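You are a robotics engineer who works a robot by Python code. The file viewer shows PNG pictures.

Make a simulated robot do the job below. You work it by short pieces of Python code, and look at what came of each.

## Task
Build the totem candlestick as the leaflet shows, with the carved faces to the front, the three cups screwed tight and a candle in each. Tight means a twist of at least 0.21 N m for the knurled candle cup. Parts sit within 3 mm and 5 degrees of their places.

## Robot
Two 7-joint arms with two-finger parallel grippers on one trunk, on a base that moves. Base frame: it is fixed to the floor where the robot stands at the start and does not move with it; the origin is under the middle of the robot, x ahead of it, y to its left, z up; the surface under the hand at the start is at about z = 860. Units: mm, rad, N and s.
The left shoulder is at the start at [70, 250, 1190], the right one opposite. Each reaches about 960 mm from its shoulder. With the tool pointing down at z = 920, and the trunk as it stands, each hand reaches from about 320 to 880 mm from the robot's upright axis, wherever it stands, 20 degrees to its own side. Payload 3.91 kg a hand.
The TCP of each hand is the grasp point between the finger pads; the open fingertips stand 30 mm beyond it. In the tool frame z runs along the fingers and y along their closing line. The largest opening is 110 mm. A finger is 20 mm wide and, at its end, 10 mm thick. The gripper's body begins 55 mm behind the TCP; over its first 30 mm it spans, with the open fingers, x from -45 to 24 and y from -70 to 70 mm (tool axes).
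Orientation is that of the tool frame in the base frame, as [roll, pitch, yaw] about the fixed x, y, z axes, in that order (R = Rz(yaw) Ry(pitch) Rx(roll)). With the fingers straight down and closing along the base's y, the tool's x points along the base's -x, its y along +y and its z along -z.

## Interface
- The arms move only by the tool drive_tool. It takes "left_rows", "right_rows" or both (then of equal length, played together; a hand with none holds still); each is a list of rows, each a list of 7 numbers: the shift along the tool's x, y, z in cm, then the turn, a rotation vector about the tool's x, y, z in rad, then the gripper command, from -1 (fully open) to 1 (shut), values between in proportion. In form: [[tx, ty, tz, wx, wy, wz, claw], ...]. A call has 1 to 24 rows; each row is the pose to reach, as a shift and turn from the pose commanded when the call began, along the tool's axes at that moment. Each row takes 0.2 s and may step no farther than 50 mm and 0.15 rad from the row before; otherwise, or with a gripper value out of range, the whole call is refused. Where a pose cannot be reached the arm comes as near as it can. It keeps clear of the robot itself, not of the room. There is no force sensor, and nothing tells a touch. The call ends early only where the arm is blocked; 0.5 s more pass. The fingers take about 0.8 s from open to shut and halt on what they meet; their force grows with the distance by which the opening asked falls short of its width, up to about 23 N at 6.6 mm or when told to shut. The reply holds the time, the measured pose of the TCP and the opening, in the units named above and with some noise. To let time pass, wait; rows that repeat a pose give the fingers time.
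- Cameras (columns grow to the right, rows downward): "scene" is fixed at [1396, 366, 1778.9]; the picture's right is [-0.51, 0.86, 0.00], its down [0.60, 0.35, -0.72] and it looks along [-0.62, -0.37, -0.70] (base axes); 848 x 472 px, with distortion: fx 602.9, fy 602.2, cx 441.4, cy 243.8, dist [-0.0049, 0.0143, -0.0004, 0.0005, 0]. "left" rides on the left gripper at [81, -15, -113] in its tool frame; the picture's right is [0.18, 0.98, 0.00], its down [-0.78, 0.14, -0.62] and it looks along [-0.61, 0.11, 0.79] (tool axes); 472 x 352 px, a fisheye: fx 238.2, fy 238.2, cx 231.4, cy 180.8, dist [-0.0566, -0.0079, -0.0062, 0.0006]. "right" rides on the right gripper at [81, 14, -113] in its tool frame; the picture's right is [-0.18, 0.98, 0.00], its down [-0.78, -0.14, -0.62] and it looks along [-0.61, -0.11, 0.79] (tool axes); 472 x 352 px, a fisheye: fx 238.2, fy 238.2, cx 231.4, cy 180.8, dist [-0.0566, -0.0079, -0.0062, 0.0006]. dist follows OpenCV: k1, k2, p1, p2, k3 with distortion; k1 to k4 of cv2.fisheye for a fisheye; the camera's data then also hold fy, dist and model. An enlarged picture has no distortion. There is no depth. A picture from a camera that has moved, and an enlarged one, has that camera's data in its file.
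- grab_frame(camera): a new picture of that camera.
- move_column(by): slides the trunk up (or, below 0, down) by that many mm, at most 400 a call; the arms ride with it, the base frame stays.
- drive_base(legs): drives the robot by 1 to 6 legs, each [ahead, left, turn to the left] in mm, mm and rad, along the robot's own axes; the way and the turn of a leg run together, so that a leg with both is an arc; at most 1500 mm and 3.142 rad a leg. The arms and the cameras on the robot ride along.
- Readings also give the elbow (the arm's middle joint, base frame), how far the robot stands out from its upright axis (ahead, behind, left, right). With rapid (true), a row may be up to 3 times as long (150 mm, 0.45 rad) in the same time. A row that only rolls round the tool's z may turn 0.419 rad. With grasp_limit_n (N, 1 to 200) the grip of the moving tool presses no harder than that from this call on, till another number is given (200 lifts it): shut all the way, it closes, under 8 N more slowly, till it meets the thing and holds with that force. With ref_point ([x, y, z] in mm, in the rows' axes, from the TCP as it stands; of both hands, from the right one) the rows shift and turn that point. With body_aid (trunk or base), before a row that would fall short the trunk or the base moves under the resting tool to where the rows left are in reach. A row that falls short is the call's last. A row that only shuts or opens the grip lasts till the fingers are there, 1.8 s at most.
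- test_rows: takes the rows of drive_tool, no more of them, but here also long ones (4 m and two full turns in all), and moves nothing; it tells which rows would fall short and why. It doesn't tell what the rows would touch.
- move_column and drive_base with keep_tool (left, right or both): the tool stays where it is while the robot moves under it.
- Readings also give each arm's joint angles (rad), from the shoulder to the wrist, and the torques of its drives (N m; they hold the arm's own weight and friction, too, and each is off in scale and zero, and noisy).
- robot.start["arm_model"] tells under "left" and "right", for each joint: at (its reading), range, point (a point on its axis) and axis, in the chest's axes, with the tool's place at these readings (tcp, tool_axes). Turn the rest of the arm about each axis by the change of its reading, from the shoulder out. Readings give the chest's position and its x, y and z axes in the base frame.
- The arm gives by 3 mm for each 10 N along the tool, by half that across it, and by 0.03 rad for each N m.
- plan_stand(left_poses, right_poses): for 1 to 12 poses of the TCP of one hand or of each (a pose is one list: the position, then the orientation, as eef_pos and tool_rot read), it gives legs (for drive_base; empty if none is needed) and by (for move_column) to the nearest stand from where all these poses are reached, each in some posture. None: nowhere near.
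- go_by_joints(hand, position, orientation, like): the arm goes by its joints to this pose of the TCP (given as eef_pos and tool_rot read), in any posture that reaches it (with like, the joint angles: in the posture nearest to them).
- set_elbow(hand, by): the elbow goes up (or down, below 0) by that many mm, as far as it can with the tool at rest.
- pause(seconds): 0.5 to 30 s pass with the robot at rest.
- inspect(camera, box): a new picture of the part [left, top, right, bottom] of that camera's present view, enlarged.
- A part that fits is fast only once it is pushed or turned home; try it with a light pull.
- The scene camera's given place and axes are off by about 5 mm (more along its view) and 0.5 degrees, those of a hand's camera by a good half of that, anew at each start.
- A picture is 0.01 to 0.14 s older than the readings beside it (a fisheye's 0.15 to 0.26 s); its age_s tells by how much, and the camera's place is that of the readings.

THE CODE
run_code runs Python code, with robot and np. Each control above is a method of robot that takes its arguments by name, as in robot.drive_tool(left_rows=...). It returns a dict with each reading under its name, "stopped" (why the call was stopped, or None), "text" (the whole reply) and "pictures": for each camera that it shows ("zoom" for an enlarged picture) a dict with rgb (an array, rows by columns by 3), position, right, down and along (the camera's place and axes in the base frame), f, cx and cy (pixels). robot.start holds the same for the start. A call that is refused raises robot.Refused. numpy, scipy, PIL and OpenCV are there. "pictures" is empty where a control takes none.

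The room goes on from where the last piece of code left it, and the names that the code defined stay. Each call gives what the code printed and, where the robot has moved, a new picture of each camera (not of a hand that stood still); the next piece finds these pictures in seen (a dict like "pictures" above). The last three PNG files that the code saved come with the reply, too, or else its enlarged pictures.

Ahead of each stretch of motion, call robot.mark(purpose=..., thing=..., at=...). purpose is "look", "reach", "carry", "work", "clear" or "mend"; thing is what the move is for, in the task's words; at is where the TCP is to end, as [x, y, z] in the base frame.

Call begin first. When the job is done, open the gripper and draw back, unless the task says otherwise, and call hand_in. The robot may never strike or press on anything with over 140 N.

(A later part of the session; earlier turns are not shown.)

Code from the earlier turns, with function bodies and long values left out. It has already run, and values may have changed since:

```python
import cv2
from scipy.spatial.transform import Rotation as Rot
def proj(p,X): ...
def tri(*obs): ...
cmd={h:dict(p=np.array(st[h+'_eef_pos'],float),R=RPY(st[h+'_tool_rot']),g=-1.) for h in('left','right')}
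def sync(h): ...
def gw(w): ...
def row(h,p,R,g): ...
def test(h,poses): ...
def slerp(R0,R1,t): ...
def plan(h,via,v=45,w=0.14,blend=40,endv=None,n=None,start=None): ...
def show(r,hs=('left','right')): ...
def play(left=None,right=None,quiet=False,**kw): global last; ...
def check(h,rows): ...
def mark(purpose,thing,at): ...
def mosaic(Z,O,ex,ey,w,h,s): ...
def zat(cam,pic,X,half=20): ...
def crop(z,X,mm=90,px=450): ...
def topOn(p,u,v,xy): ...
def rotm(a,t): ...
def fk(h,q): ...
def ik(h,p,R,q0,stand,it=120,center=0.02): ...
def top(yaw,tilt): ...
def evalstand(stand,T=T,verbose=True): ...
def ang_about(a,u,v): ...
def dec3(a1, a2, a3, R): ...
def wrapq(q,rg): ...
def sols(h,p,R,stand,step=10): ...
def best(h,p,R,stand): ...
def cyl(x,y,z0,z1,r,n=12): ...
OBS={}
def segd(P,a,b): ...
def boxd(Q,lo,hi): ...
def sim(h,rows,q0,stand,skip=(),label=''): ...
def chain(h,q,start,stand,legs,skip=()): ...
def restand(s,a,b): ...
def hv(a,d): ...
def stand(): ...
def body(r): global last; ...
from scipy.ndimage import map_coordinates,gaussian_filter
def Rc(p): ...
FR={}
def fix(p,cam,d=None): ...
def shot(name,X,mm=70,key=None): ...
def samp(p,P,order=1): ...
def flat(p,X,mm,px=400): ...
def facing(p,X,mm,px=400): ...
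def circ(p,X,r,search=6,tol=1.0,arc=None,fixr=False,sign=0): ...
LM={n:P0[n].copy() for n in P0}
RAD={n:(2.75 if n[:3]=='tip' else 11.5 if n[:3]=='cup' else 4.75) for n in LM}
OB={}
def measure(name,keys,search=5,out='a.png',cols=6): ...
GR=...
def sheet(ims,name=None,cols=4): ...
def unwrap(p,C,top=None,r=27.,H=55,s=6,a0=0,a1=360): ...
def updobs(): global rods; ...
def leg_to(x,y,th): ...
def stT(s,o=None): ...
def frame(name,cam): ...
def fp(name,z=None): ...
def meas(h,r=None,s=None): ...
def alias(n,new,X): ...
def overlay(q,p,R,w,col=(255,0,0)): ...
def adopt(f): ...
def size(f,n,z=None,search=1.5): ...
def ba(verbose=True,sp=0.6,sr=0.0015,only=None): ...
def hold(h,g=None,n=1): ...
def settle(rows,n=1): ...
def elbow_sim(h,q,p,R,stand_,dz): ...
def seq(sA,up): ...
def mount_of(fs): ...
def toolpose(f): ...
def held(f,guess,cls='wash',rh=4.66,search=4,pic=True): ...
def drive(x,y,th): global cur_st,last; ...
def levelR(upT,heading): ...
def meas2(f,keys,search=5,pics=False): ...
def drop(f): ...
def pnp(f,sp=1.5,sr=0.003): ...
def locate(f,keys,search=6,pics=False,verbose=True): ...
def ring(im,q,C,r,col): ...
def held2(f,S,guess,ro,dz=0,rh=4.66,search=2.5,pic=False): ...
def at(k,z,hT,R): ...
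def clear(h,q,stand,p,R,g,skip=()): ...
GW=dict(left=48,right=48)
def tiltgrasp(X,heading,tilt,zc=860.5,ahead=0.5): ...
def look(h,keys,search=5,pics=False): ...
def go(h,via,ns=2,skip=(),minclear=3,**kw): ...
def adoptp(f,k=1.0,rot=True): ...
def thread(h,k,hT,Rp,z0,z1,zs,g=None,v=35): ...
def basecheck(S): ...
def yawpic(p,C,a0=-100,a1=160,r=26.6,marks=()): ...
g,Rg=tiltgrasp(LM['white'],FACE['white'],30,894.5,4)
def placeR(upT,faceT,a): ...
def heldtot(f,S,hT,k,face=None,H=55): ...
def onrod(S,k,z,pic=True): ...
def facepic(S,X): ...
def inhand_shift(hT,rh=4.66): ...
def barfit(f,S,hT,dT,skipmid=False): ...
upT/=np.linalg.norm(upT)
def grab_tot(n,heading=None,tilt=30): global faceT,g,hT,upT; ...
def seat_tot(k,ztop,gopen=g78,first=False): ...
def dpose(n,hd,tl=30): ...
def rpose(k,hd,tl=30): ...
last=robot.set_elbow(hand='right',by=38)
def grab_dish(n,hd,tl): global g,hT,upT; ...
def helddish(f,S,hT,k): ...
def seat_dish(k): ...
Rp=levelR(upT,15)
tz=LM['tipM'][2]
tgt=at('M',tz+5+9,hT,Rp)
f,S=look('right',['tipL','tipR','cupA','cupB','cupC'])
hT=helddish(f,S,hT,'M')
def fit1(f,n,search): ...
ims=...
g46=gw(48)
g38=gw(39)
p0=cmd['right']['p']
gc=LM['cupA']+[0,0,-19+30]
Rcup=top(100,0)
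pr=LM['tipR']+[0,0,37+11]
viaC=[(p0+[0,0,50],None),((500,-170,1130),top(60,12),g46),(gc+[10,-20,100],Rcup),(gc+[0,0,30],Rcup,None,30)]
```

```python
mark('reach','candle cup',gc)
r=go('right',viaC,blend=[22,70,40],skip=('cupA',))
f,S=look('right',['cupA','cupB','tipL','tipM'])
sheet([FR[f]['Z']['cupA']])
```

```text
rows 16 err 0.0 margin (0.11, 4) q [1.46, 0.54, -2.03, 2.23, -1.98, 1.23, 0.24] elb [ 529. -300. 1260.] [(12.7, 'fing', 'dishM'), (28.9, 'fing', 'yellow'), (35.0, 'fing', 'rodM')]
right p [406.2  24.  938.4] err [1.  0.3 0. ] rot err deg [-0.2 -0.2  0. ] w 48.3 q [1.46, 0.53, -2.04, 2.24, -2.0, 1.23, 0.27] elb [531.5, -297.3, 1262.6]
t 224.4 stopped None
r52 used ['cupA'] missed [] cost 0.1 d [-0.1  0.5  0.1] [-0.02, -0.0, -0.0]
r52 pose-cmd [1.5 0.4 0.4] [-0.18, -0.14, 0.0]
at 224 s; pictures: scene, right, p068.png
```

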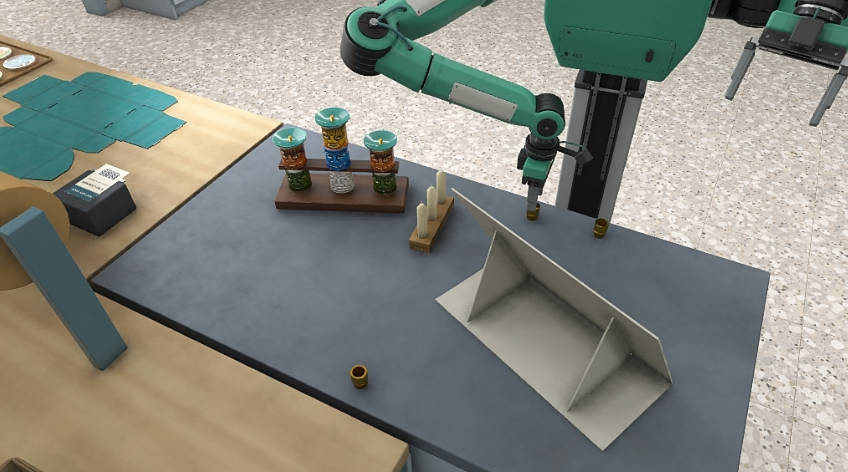

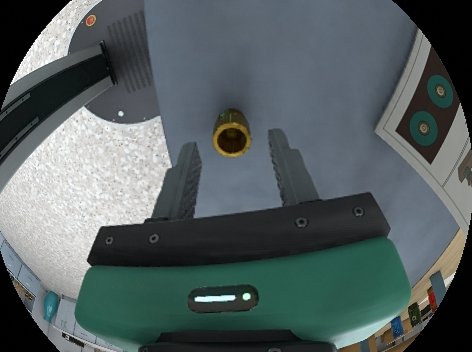

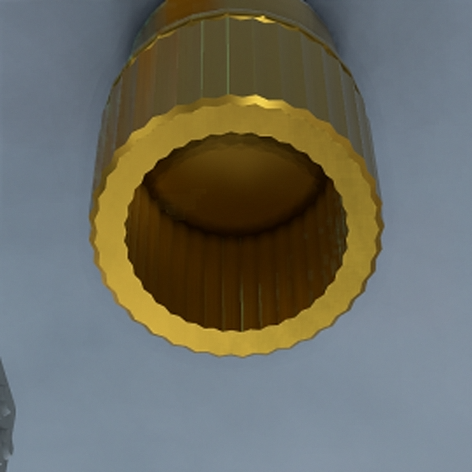

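```python
adoptp(f,0.7);drop(f)
def grab_cup(n,Rg):
    global upT,hT,g
    g=LM[n]+[0,0,11];OBS.pop(n)
    rows=plan('right',[(g,Rg)],v=15)+[(g,Rg,cmd['right']['g']),(g,Rg,1.)]
    r=play(right=rows,grasp_limit_n=14)
    assert 25<r['right_gripper_width']<30.5
    frame('tmp','right');pg,Rgm=toolpose('tmp');upT=Rgm.T@[0,0,1];X=pg+Rgm@[0,-.3,11]
    C,rr,e,sh,im=circ(fp('tmp',shot('tmp',X,50)),X,10.95,3,tol=.5);hT=Rgm.T@(C-pg);print('cup in hand',hT,round(rr,2),upT*100)
def heldcup(f,S,hT,k,pic=True):
    p,R=toolpose(f);X=p+R@hT;q=fp(f,shot(f,X,50));q2=fp(S,shot(S,X-[0,0,20],90));T_=LM['tip'+k]
    C,r,e,sh,im=circ(q,X,10.95,2.5,tol=0.5);C2,r2,e2,sh2,im2=circ(q2,X,10.95,4,tol=0.1,fixr=True)
    Y,d=tri((q,*proj(q,C)),(q2,*proj(q2,C2)));print('cup top',Y-T_,'miss %.2f r %.2f (%.2f %.2f)'%(d[0],r,sh,sh2),'tool',R.T@(Y-p))
    B=Y-37*(R@upT);print('bottom',B-T_)
    c=facing(q2,Y-[0,0,25],75,600);i2=c['rgb'].copy();ring(i2,c,Y,14.2,(255,0,0));ring(i2,c,B,12,(0,255,255))
    if pic: sheet([i2,np.vstack([im,im2])])
    return R.T@(Y-p)
grab_cup('cupA',Rcup)
Rp=levelR(upT,180);tz=LM['tipR'][2];tgt=at('R',tz+37+7,hT,Rp)
mark('carry','candle cup',at('R',tz+36,hT,Rp))
r=go('right',[(g+[10,-15,150],None,None,45),((500,-250,1200),top(140,0)),(tgt+[-10,15,100],top(177,0)),(tgt+[0,0,30],Rp),(tgt,Rp,None,18)],blend=[70,80,40,14])
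f,S=look('right',['rimR','rimM','rimL','tipM','tipL','cupC'],4,True)
hT=heldcup(f,S,hT,'R')
```

```text
right p [403.9  22.6 906.9] err [-1.3 -1.1 -1.5] rot err deg [-0.   0.5  0. ] w 28.7 q [1.4, 0.52, -2.07, 2.19, -2.05, 1.2, 0.25] elb [530.1, -295.6, 1241.1]
t 226.4 stopped None
cup in hand [ 0.8 -0.3 11. ] 10.95 [   0.1   -0.8 -100. ]
 rows 20 err 0.0 margin (0.1, 4) q [1.89, 1.56, -1.99, 1.66, -1.58, 1.47, -2.83] elb [ 254. -570. 1311.] [(26.9, 'fing', 'dishR'), (27.1, 'fing', 'rodR'), (31.9, 'fing', 'dishM')]
right p [ 613.  -479.  1081.7] err [ 2.2 -0.1 -2.1] rot err deg [0.  0.3 0. ] w 28.2 q [1.68, 1.57, -1.76, 1.68, -1.59, 1.49, -2.82] elb [251.0, -575.3, 1309.2]
t 231.5 stopped None
r53 used ['rimR', 'rimM', 'rimL', 'tipM', 'tipL', 'cupC'] missed [] cost 5.0 d [-1.6  0.7  1. ] [0.04, -0.02, 0.05]
r53 pose-cmd [ 3.  -1.2 -1. ] [0.02, 0.15, 0.03]
cup top [ 4.8 -1.7 40.9] miss 0.24 r 10.96 (1.00 0.62) tool [-1.  -0.7 13.2]
bottom [ 4.7 -1.7  3.9]
at 232 s; pictures: scene, right, p069.png, p070.png
```

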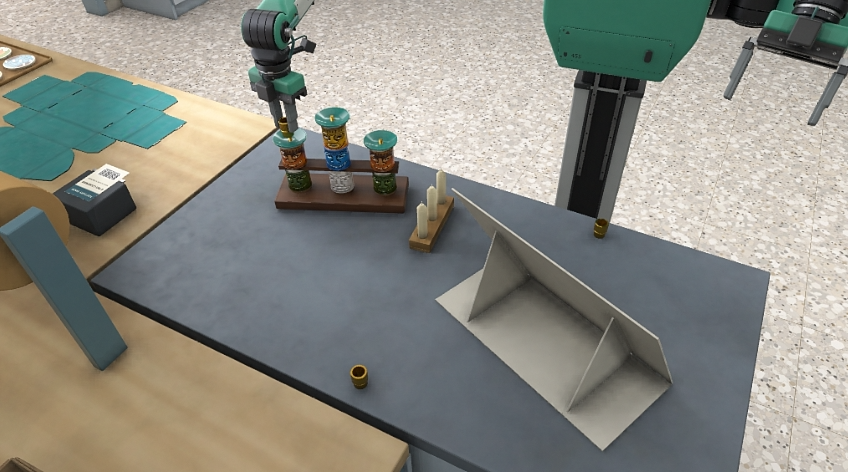

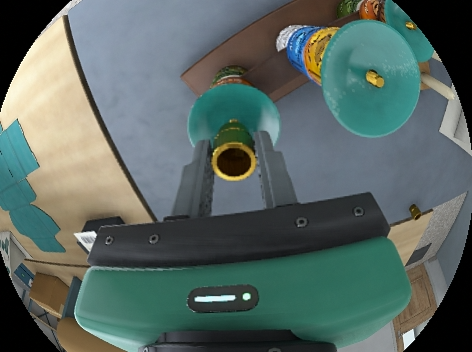

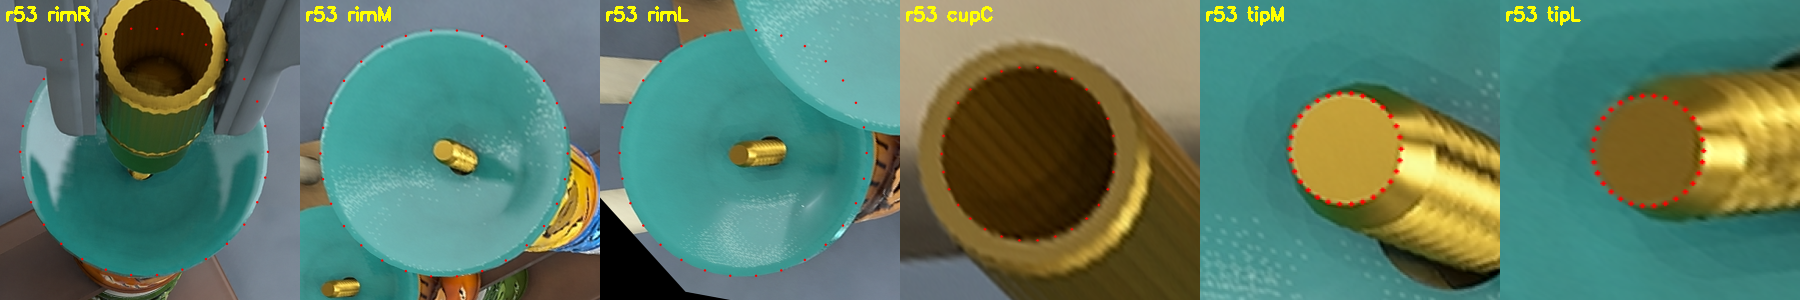

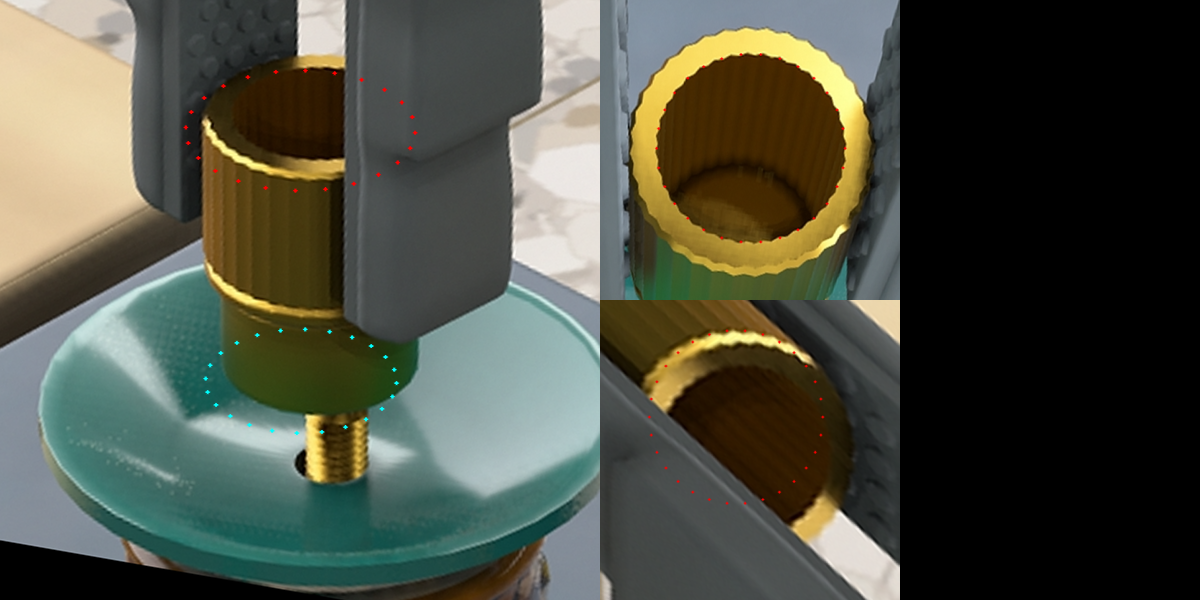

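```python
def occluded(P,o,p,R,w):
    A=(P-p)@R;O=R.T@(o-p);D=O-A;out=np.zeros(len(P),bool)
    for lo,hi in [((-11,w/2-.3,-60),(11,w/2+11.5,31)),((-11,-w/2-11.5,-60),(11,-w/2+.3,31)),((-11,w/2,-60),(11,w/2+17,5)),((-11,-w/2-17,-60),(11,-w/2,5)),((-46,-70,-120),(25,70,-54))]:
        with np.errstate(divide='ignore',invalid='ignore'):
            t1=(np.array(lo)-A)/D;t2=(np.array(hi)-A)/D
        tn=np.minimum(t1,t2).max(1);tf=np.maximum(t1,t2).min(1);out|=(tf>np.maximum(tn,0))
    return out
def outline(q,X,curves,sils,p,R,w,search=4,mm=80,axis=(0,0,1.)):
    """shift (in the picture plane) that lays a turned part's outline on the edges; curves: (dz,r,half-arc about the near side)"""
    axis=np.array(axis,float);px=int(mm*12);c=facing(q,X-axis*min(20,mm/4),mm,px);g=gaussian_filter(c['rgb'].astype(np.float32),(1.3,1.3,0));gy,gx=np.gradient(g,axis=(0,1))
    v=q['position']-X;e1=v-axis*(v@axis);e1/=np.linalg.norm(e1);e2=np.cross(axis,e1);P=[];T_=[]
    for dz,r,a0,a1 in curves:
        for a in np.radians(np.arange(a0,a1+.1,60/r)):
            P.append(X+axis*dz+r*(np.cos(a)*e1+np.sin(a)*e2));T_.append(-np.sin(a)*e1+np.cos(a)*e2)
    for z0,z1,r in sils:
        for z in np.arange(z0,z1,0.8):
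            for s in(1,-1): P.append(X+axis*z+s*r*e2);T_.append(axis)
    P=np.array(P);T_=np.array(T_);k=~occluded(P,q['position'],p,R,w);P=P[k];T_=T_[k]
    uv=proj(c,P);t=proj(c,P+0.1*T_)-uv;n=np.stack([-t[:,1],t[:,0]],1);n/=np.linalg.norm(n,axis=1)[:,None]
    def score(du,dv):
        U=uv[:,0]+du[...,None];V=uv[:,1]+dv[...,None]
        D=np.stack([map_coordinates(gx[...,j],[V,U],order=1)*n[:,0]+map_coordinates(gy[...,j],[V,U],order=1)*n[:,1] for j in range(3)],-1)
        return np.sqrt(np.minimum(np.linalg.norm(D,axis=-1),12)).mean(-1)
    o=np.arange(-search*12,search*12+1,2.);du,dv=np.meshgrid(o,o);s=score(du,dv);k=s.argmax();a,b=du.flat[k],dv.flat[k]
    o=np.arange(-3,3.1,.5);du,dv=np.meshgrid(a+o,b+o);s=score(du,dv);k=s.argmax();a,b=du.flat[k],dv.flat[k]
    im=c['rgb'].copy()
    for u in uv+[a,b]: cv2.circle(im,tuple((u*16).astype(int).tolist()),24,(255,0,0),-1,cv2.LINE_AA,4)
    return X+(a*c['right']+b*c['down'])/12,float(s.max()),cv2.resize(im,(600,600),interpolation=cv2.INTER_AREA)
CUPC=[(0,10.95,-180,180),(0,14.0,110,250),(-37,11.7,-75,75)];CUPS=[(-19,-2,14.5),(-34,-29,12.2)]
q=fp('Sd',shot('Sd',LM['cupB']-[0,0,18],70));Xb,s,im0=outline(q,LM['cupB'],CUPC,CUPS,np.zeros(3),np.eye(3),30);print('on table',Xb-LM['cupB'],s)
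def heldcup(f,S,hT,k,pic=True):
    p,R=toolpose(f);X=p+R@hT;q=fp(f,shot(f,X,50));q2=fp(S,shot(S,X-[0,0,20],90));T_=LM['tip'+k]
    C,r,e,sh,im=circ(q,X,10.95,2.5,tol=0.5);C2,s,im2=outline(q2,X,CUPC,CUPS,p,R,last['right_gripper_width'],axis=R@upT)
    Y,d=tri((q,*proj(q,C)),(q2,*proj(q2,C2)));print('cup top',Y-T_,'miss %.2f r %.2f (%.2f %.2f)'%(d[0],r,sh,s),'tool',R.T@(Y-p),'bottom',Y-37*(R@upT)-T_)
    if pic: sheet([im2,im])
    return R.T@(Y-p)
hT=heldcup(f,S,np.array([0.8,-.3,11]),'R')
```

```text
on table [0. 0. 0.] 2.746706977599099
cup top [ 2.8 -0.9 43.1] miss 0.47 r 10.96 (1.00 2.86) tool [ 1.   0.1 10.9] bottom [ 2.7 -0.9  6.1]
at 232 s; pictures: p071.png
```

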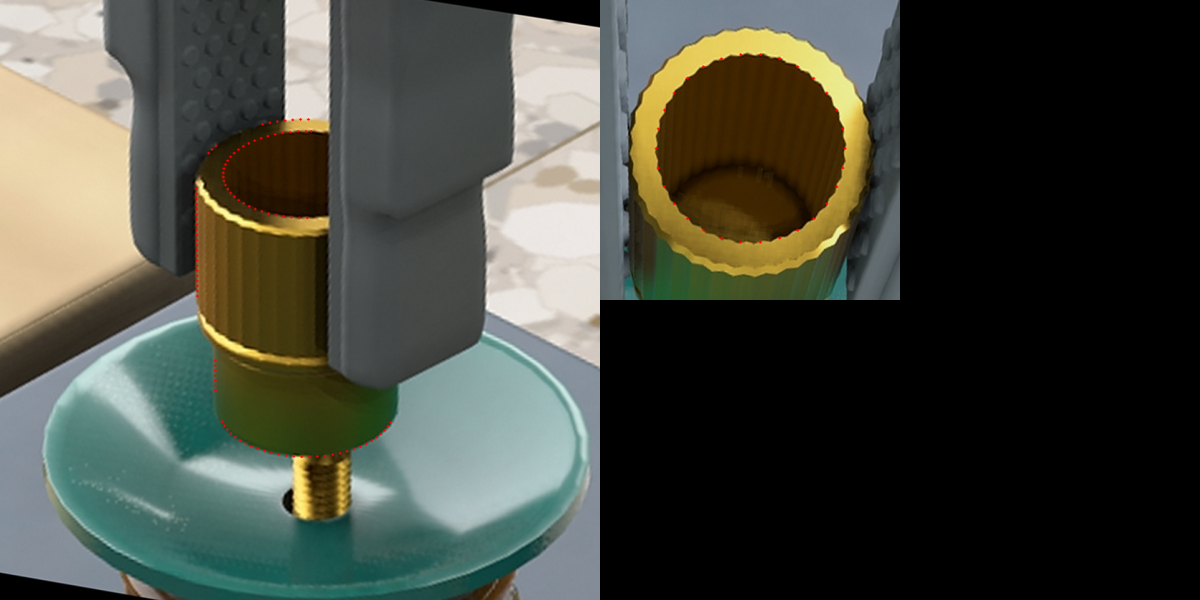

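```python
adoptp(f,0.8);drop(f)
r=play(right=settle([(at('R',tz+37+z,hT,Rp),Rp,1.) for z in(4.5,2.5)],3))
f,S=look('right',['rimR','rimM','rimL','tipM','tipL','cupC'],3)
hT=heldcup(f,S,hT,'R');print(last['right_joint torques'])
```

```text
right p [ 609.6 -479.2 1077.7] err [-1.4  0.1 -1.5] rot err deg [0.2 0.1 0. ] w 28.2 q [1.67, 1.57, -1.77, 1.69, -1.59, 1.48, -2.82] elb [252.0, -574.0, 1305.0]
t 232.6 stopped None
r54 used ['rimR', 'rimM', 'rimL', 'tipM', 'tipL', 'cupC'] missed [] cost 3.7 d [-0.3  1.6  0.3] [-0.0, -0.08, -0.09]
r54 pose-cmd [-1.1  1.7 -0.1] [0.02, 0.16, 0.04]
cup top [-0.7  1.3 39.3] miss 0.01 r 10.96 (1.00 2.90) tool [ 0.5 -0.3 11.1] bottom [-0.8  1.3  2.3]
[14.61, -2.03, 8.14, 0.31, 0.16, 0.01, 0.01]
at 233 s; pictures: scene, right, p072.png
```

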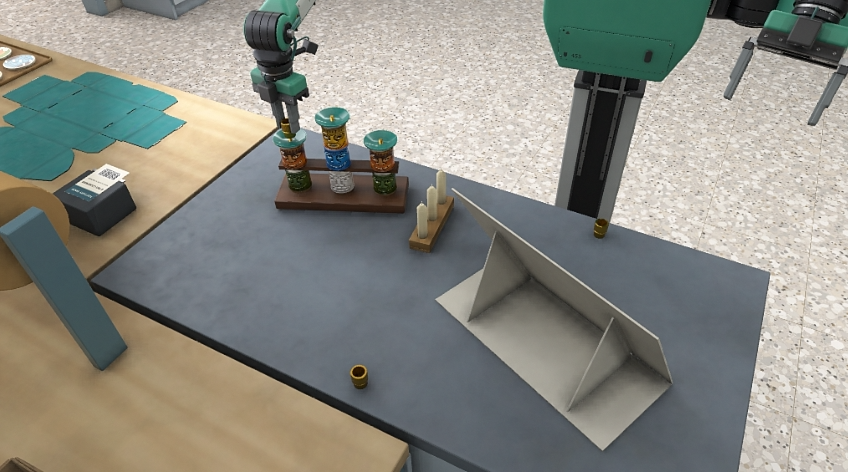

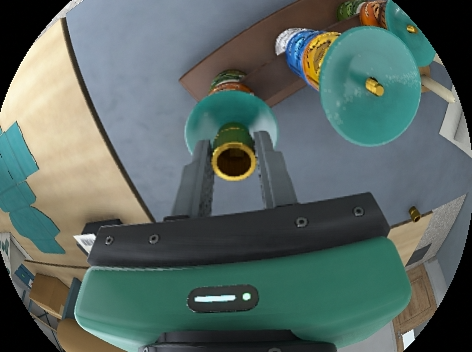

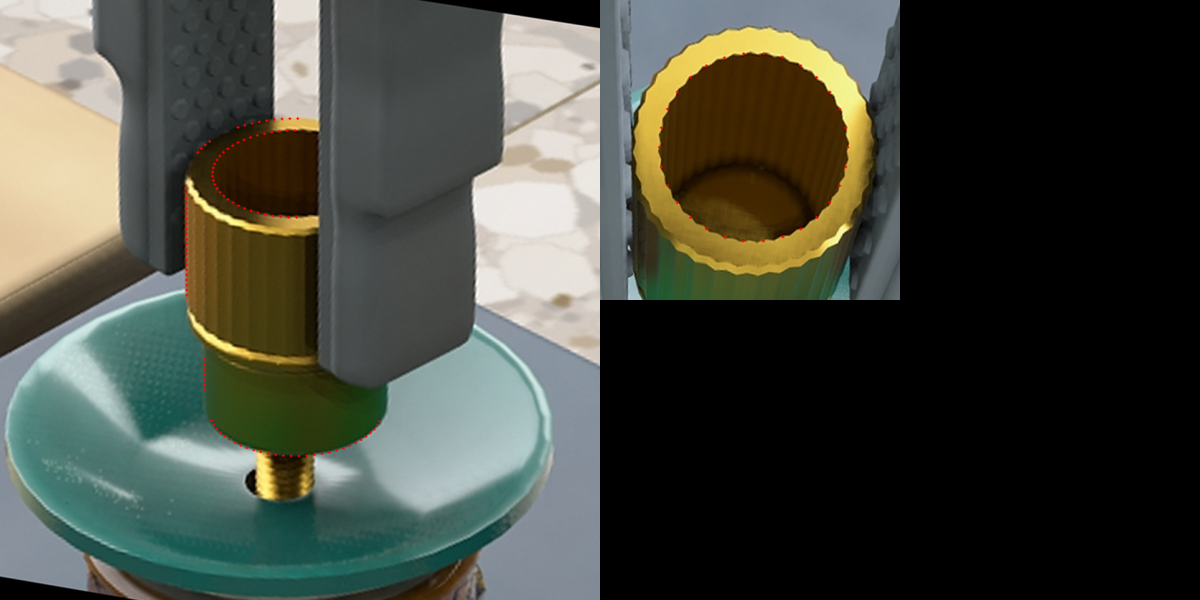

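```python
adoptp(f,0.55);drop(f)
r=play(right=settle([(at('R',tz+37+z,hT,Rp),Rp,1.) for z in(1.5,0,-1.5,-3)],2))
f,S=look('right',['rimR','rimM','rimL','tipM','tipL','cupC'],3)
h2=heldcup(f,S,hT,'R');print(last['right_joint torques'])
```

```text
right p [ 609.7 -478.1 1075.4] err [-0.8  0.8  1.5] rot err deg [-0.2 -0.1 -0.1] w 28.2 q [1.66, 1.57, -1.77, 1.69, -1.59, 1.46, -2.82] elb [250.0, -573.5, 1306.3]
t 233.9 stopped None
r55 used ['rimR', 'rimM', 'rimL', 'tipM', 'tipL', 'cupC'] missed [] cost 3.8 d [0.3 0.5 0.9] [0.13, 0.03, 0.03]
r55 pose-cmd [-0.5  0.8  2.3] [-0.13, -0.06, 0.01]
cup top [-0.5  0.8 36.3] miss 0.00 r 10.99 (1.00 2.97) tool [ 0.5 -0.3 11.1] bottom [-0.5  0.7 -0.7]
[11.1, -1.47, 6.54, 0.58, 0.53, 0.15, 0.07]
at 234 s; pictures: scene, right, p073.png
```

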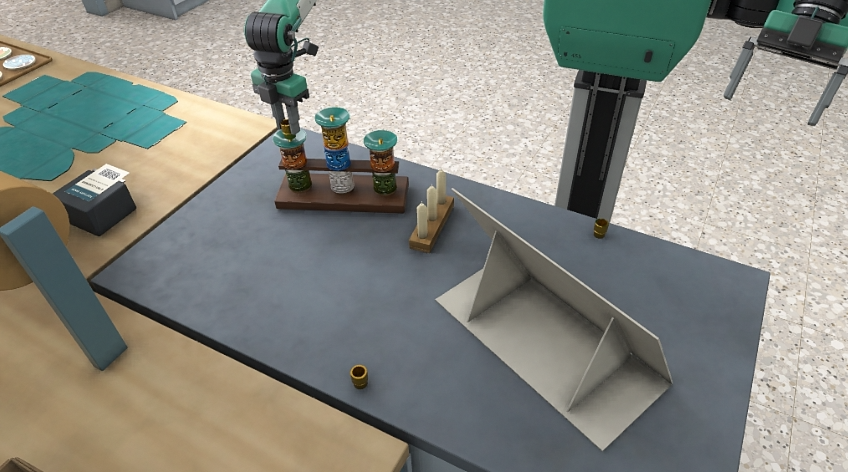

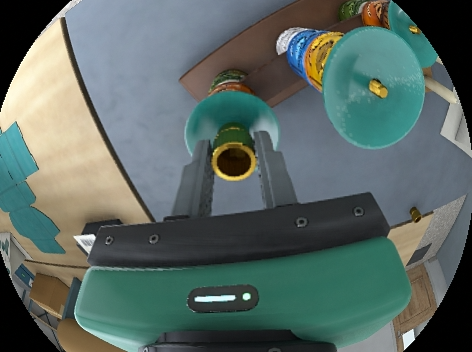

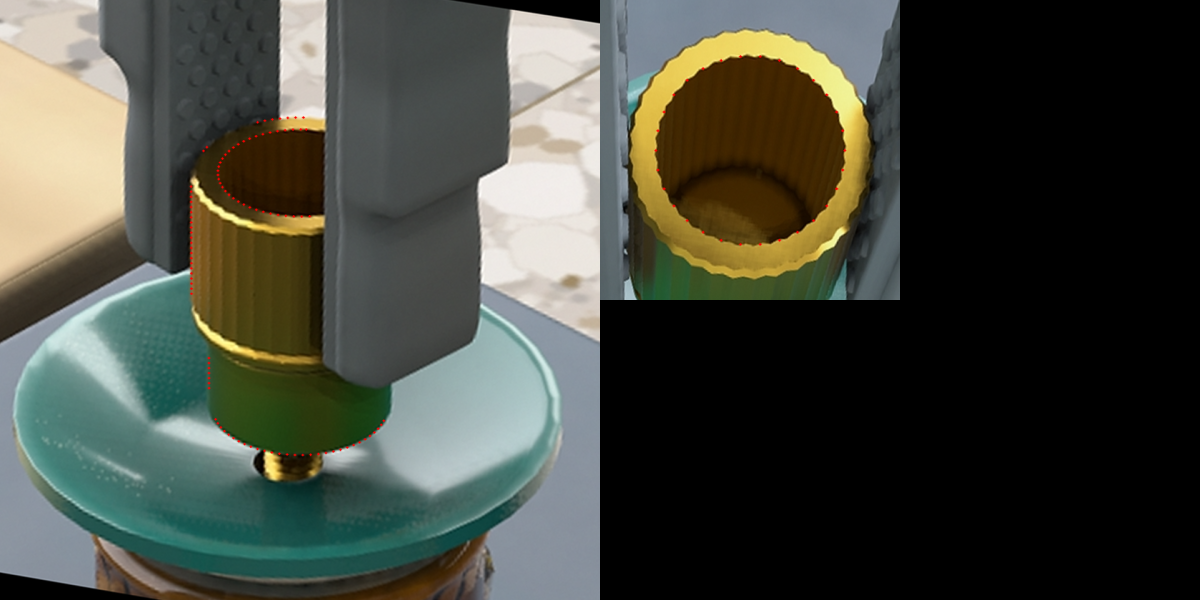

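```python
drop(f)
def roll(a): return Rot.from_rotvec([0,0,a]).as_matrix()
def j7(): return last['right_joint angles'][6]
def rollrows(total,g,step=0.41,start=None):
    c=start or cmd['right'];n=int(np.ceil(abs(total)/step-1e-9))
    return [(c['p'],c['R']@roll(total*(i+1)/n),g) for i in range(n)]
c=cmd['right'];hd=np.degrees(np.arctan2(c['R'][1,0],c['R'][0,0]));Rv=top(hd,0);p1=c['p']+[0.3,-0.85,0.3]
rows=[(p1,Rv@roll(0.05),1.),(p1,Rv@roll(0.18),1.)]
rows+=rollrows(2.9-j7()-0.18,1.,start=dict(p=p1,R=rows[-1][1]))
print(len(rows),check('right',rows))
mark('work','candle cup',p1-[0,0,7])
r=play(right=settle(rows,1));print(r['right_joint torques'])
f,S=look('right',['rimR','rimM','rimL','tipM','tipL','cupC'],3)
h2=heldcup(f,S,hT,'R')
```

```text
16 right hand would fall short: row 10, 11, 12, 13, 14, 15, 16 (row 10: joint 7 at its end (1 is at the shoulder); short by 1.0 mm and 2.758 rad; another posture of the arm reaches the last pose; with body_aid the robot looks for a place from which the rows are in reach)
right p [ 608.2 -479.6 1073.6] err [-2.6  0.1 -0.6] rot err deg [ 0.1 -0.4 -0.2] w 28.3 q [1.35, 1.58, -1.46, 1.69, -1.59, 1.45, 2.9] elb [249.8, -576.1, 1309.4]
t 237.7 stopped None
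[15.31, 4.15, 7.9, 0.74, -0.06, 0.29, -0.02]
r56 used ['rimR', 'rimL', 'tipM', 'tipL'] missed ['rimM', 'cupC'] cost 3.3 d [ 0.8 -0.4  0.3] [-0.12, 0.08, -0.37]
r56 pose-cmd [-2.1  1.1 -0. ] [-0.12, -0.46, 0.3]
cup top [-1.6 -0.1 34.2] miss 0.22 r 11.10 (0.79 3.01) tool [ 0.7 -0.4 11.1] bottom [-1.4  0.1 -2.8]
at 238 s; pictures: scene, right, p074.png
```

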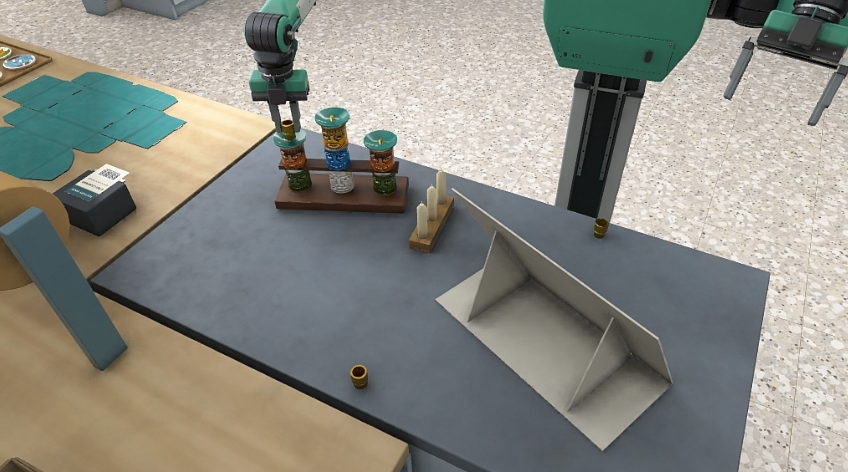

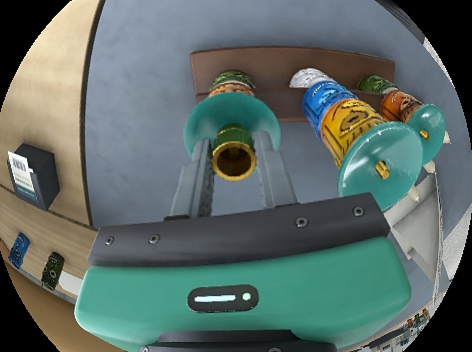

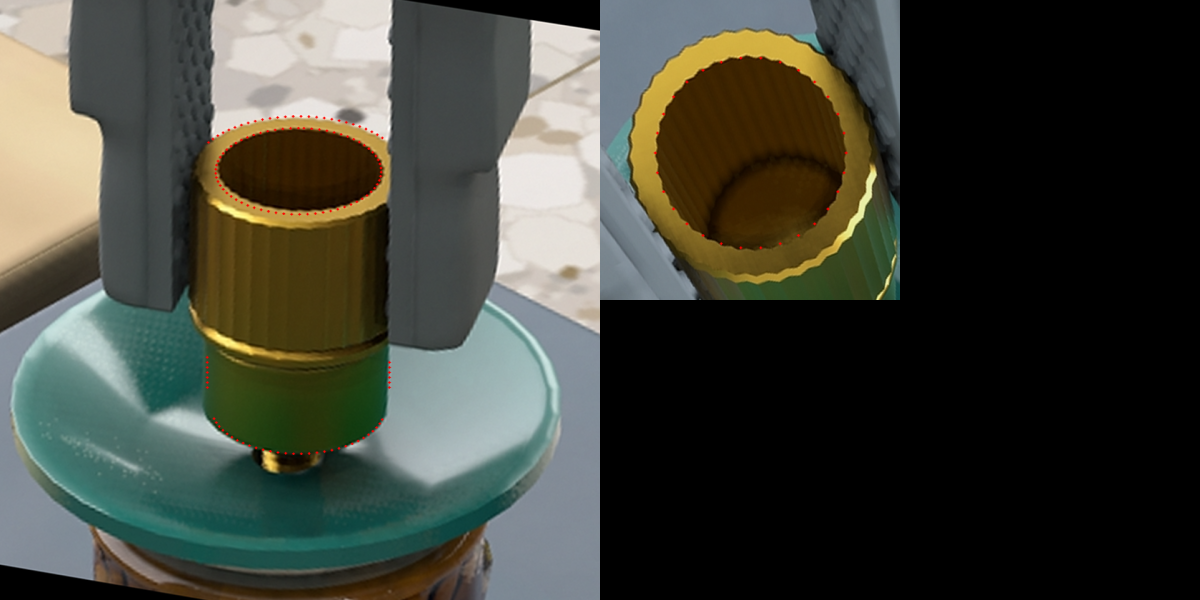

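```python
import inspect as _ins
drop(f)
f,S=look('right',['rimR','rimM','rimL','tipM','tipL','cupB','cupC'])
h2=heldcup(f,S,hT,'R')
print(hT,upT,g38,g46)
p,R=toolpose(f);print(p,cmd['right']['p'])
z=shot(S,LM['tipR']+[0,0,10],120)
from PIL import Image
Image.fromarray(z['rgb']).save('a.png')
Image.fromarray(FR[f]['pic']['rgb']).save('b.png')
```

```text
r57 used ['rimR', 'rimL', 'tipM', 'tipL'] missed ['rimM', 'cupC'] cost 4.7 d [ 1.  -0.5  0.3] [-0.14, 0.0, -0.34]
r57 pose-cmd [-2.2  1.1 -0.1] [-0.15, -0.49, 0.23]
cup top [-1.6 -0.1 34.2] miss 0.23 r 11.10 (0.78 3.01) tool [ 0.7 -0.5 11.1] bottom [-1.5  0.1 -2.8]
[ 0.5 -0.3 11.1] [ 0. -0. -1.] 0.2909090909090909 0.12727272727272732
[ 608.6 -478.6 1074.1] [ 610.8 -479.7 1074.2]
at 238 s; pictures: p075.png, a.png, b.png
```

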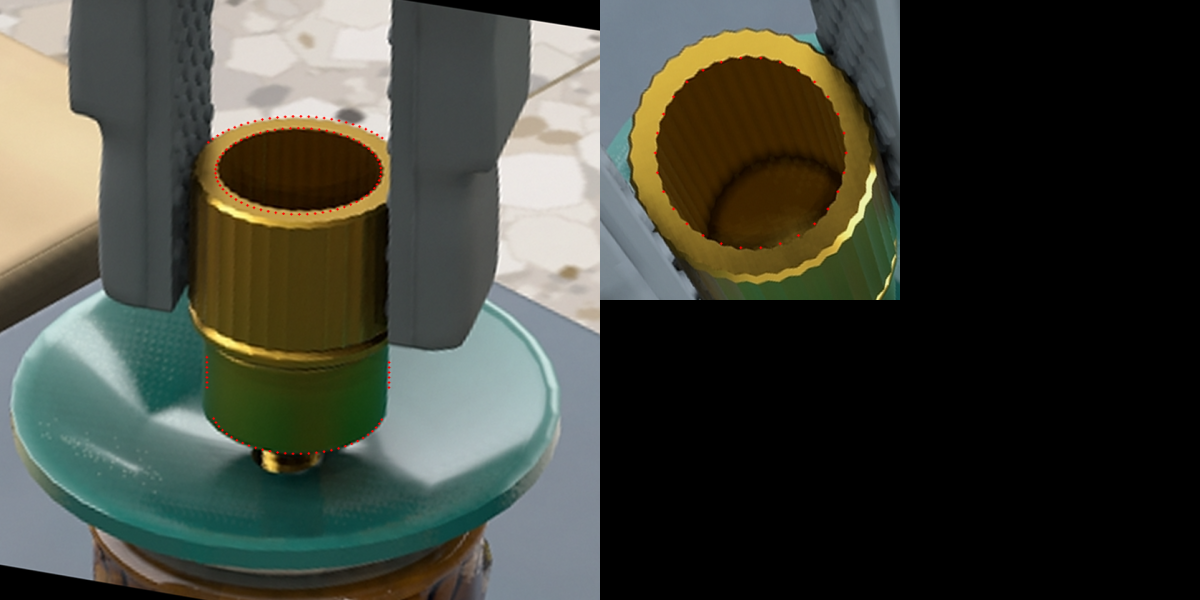

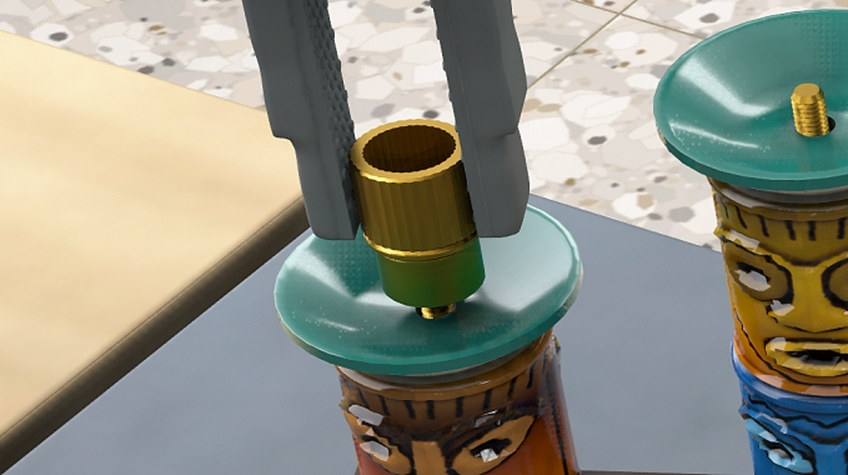

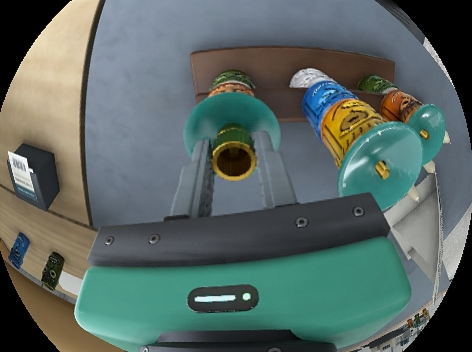

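```python
mark('work','candle cup (right rod)',cmd['right']['p'])
drop(f)
r=play(right=hold('right',g38,2))
f,S=look('right',['rimR','rimL','tipM','tipL'])
h2=heldcup(f,S,hT,'R')
```

```text
right p [ 608.2 -479.8 1073.4] err [-2.6 -0.1 -0.8] rot err deg [ 0.1 -0.2 -0.1] w 39.1 q [1.35, 1.58, -1.46, 1.69, -1.58, 1.45, 2.89] elb [249.8, -576.1, 1309.4]
t 238.4 stopped None
r58 used ['rimR', 'rimL', 'tipM', 'tipL'] missed [] cost 6.8 d [ 0.8 -0.1  0.4] [-0.34, 0.09, -0.27]
r58 pose-cmd [-1.5  1.2  0.3] [0.05, -0.56, 0.29]
cup top [ 0.7  0.6 32.4] miss 0.05 r 10.76 (1.00 3.22) tool [-1.  -0.9 13.3] bottom [ 0.9  0.9 -4.6]
at 238 s; pictures: scene, right, p076.png
```

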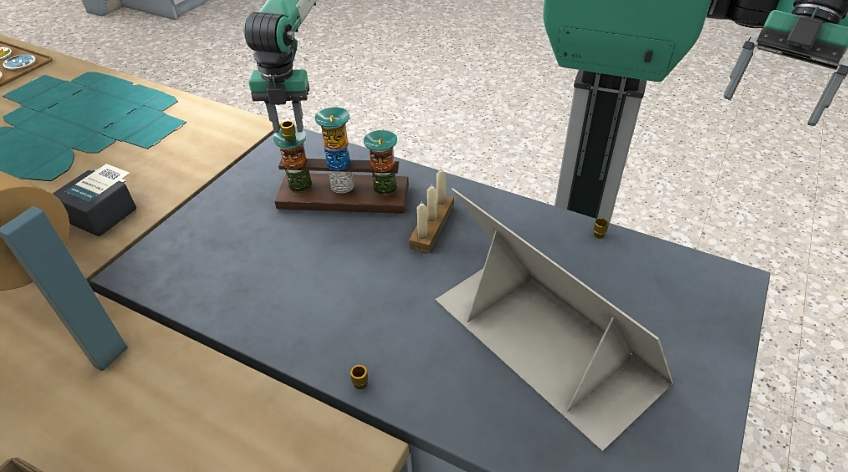

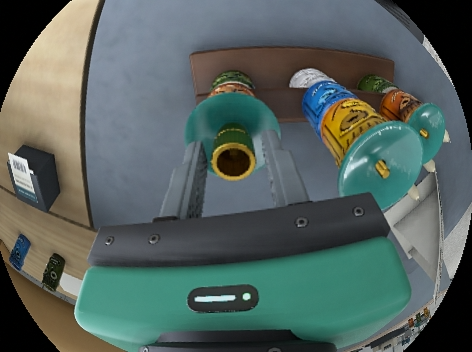

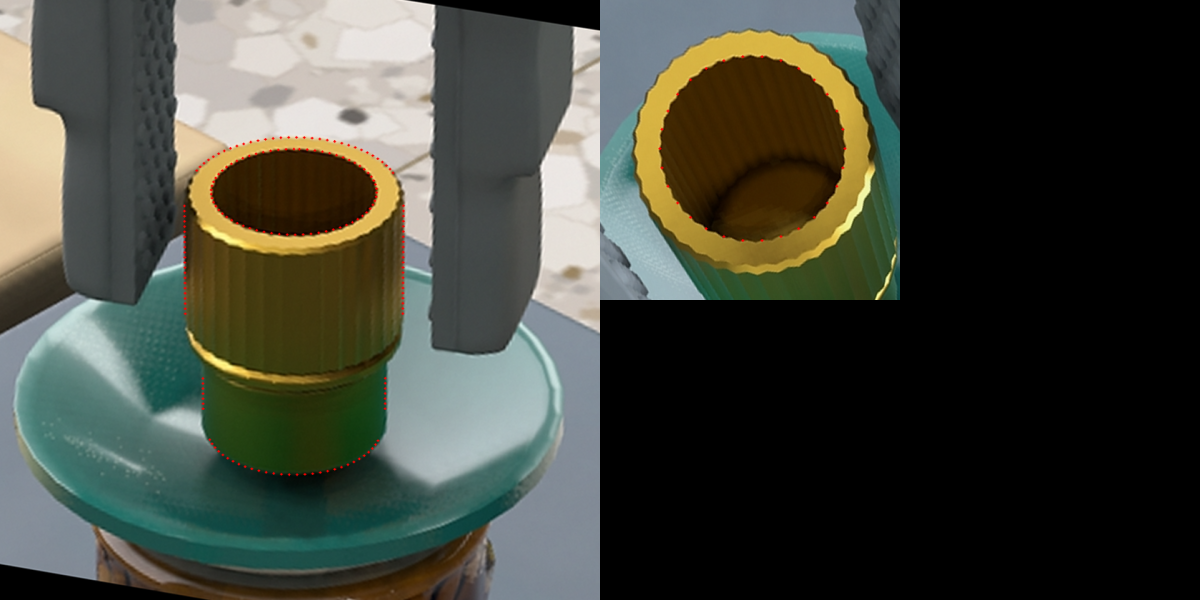

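```python
drop(f)
def helix(total,g,dp,step=0.41,start=None):
    c=start or cmd['right'];n=int(np.ceil(abs(total)/step-1e-9));dp=np.array(dp,float)
    return [(c['p']+dp*(i+1)/n,c['R']@roll(total*(i+1)/n),g) for i in range(n)]
rows=helix(-5.7,g38,[1.1,-0.6,-2.0])
r=play(right=settle(rows,2))
f,S=look('right',['rimR','rimM','rimL','tipM','tipL','cupB','cupC'])
h2=heldcup(f,S,np.array([0,0,11.]),'R');p,R=toolpose(f);print(p-LM['tipR'],R[:,2],last['right_joint torques'])
```

```text
right p [ 609.5 -481.8 1071.5] err [-2.4 -1.5 -0.7] rot err deg [ 0.4 -0.2  0.2] w 39.1 q [1.1, 1.58, -1.22, 1.68, -1.58, 1.45, -2.82] elb [245.6, -577.2, 1308.0]
t 241.7 stopped None
Traceback (most recent call last):
  File "code40", line 26, in locate
    if n[:3]!='tip': out[n]=fit1(f,n,search)
                            ~~~~^^^^^^^^^^^^
  File "code99", line 5, in fit1
    z=FR[f]['Z'].get(n) or shot(f,LM[n],110 if n[:3]=='rim' else 70 if n in GR['w']+GR['tot'] else 40,n)
                           ~~~~^^^^^^^^^^^^^^^^^^^^^^^^^^^^^^^^^^^^^^^^^^^^^^^^^^^^^^^^^^^^^^^^^^^^^^^^^
  File "code20", line 21, in shot
    z=zoom(F['cam'],[int(round(u-half)),int(round(v-half)),int(round(u+half)),int(round(v+half))])
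  File "code2", line 2, in zoom
    r=robot.inspect(camera=cam,box=box)
Refused: the op, or a key or number that it needs
at 242 s; pictures: scene, right, 927_zoom.png, 928_zoom.png, 929_zoom.png
```

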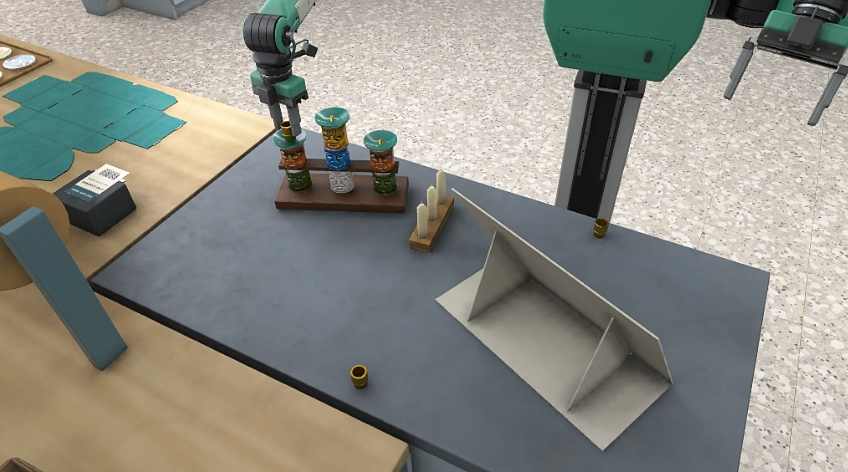

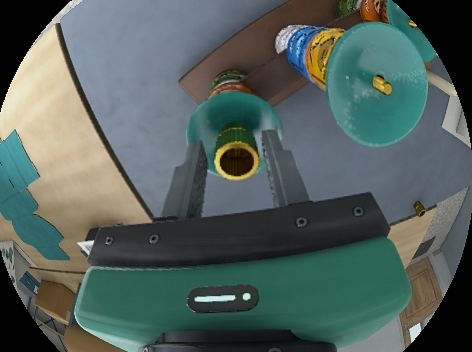

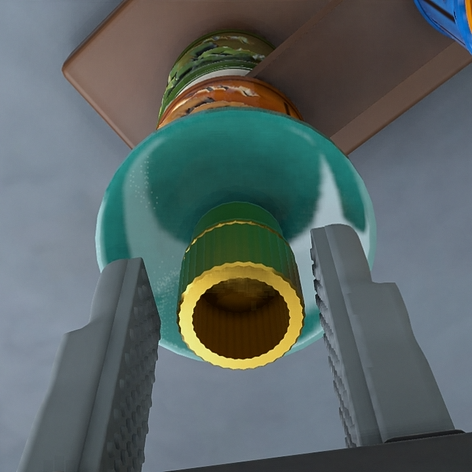

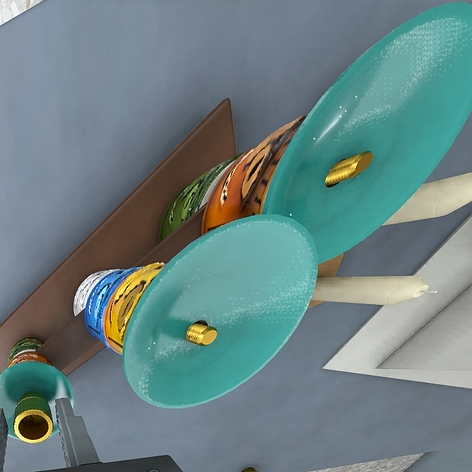

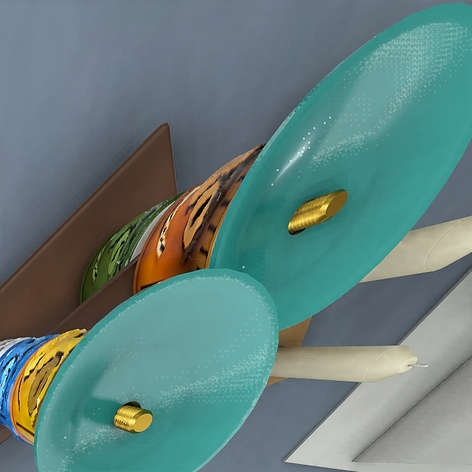

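```python
for k in list(FR):
    if k in('r59',): drop(k)
f,S=look('right',['rimR','rimM','tipM','tipL','cupC'])
h2=heldcup(f,S,np.array([0,0,11.]),'R');p,R=toolpose(f);print(p-LM['tipR'],R[:,2],last['right_joint torques'])
```

```text
r60 used ['rimR', 'rimM', 'tipM', 'tipL'] missed ['cupC'] cost 17.0 d [0.9 0.8 0.2] [-0.01, -0.59, 0.63]
r60 pose-cmd [-1.7 -0.3  0.3] [0.24, -0.15, -0.84]
cup top [ 0.2  0.1 31.9] miss 0.08 r 10.88 (1.00 2.97) tool [ 0.1  1.4 11.7] bottom [ 0.4  0.6 -5.1]
[ 0.2 -1.3 43.6] [ 0.  0. -1.] [13.73, 8.72, 7.71, 0.66, 0.04, -0.08, 0.03]
at 242 s; pictures: p077.png
```

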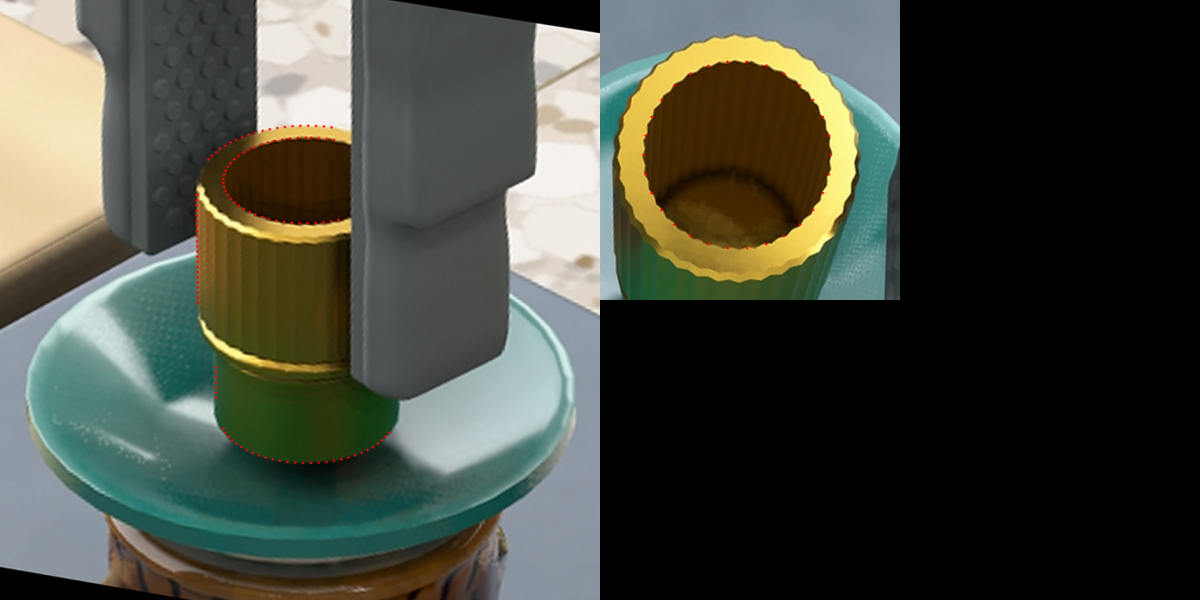

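```python
drop(f)
c=dict(cmd['right']);c['p']=c['p']+[-0.2,0.6,-0.3]
rows=[(c['p'],c['R'],g38),(c['p'],c['R'],1.)]+helix(5.7,1.,[0,0,-2.4],start=c)
r=play(right=settle(rows,2),grasp_limit_n=14)
print(r['right_joint torques'])
f,S=look('right',['rimR','rimL','tipM','tipL'])
h2=heldcup(f,S,np.array([0,0,11.]),'R');p,R=toolpose(f);print(p-LM['tipR'],R[:,2])
```

```text
right p [ 609.6 -481.  1071.6] err [-2.1 -1.3  2.1] rot err deg [-0.2 -0.2 -0.3] w 28.3 q [0.92, 1.58, -1.04, 1.69, -1.58, 1.45, 2.9] elb [249.4, -577.4, 1308.2]
t 246.0 stopped None
[11.64, 10.77, 6.62, 0.64, 0.69, 0.25, 0.01]
r61 used ['rimR', 'rimL', 'tipM', 'tipL'] missed [] cost 11.5 d [-0.8  1.4 -0. ] [-0.07, 0.44, -0.6]
r61 pose-cmd [-2.1  0.8  2.2] [-0.18, -0.23, 0.46]
cup top [ 0.   0.1 30.6] miss 0.07 r 10.87 (1.00 3.22) tool [-0.2 -0.4 12.3] bottom [ 0.   0.2 -6.4]
[-0.4  0.4 42.9] [ 0. -0. -1.]
at 246 s; pictures: scene, right, p078.png
```

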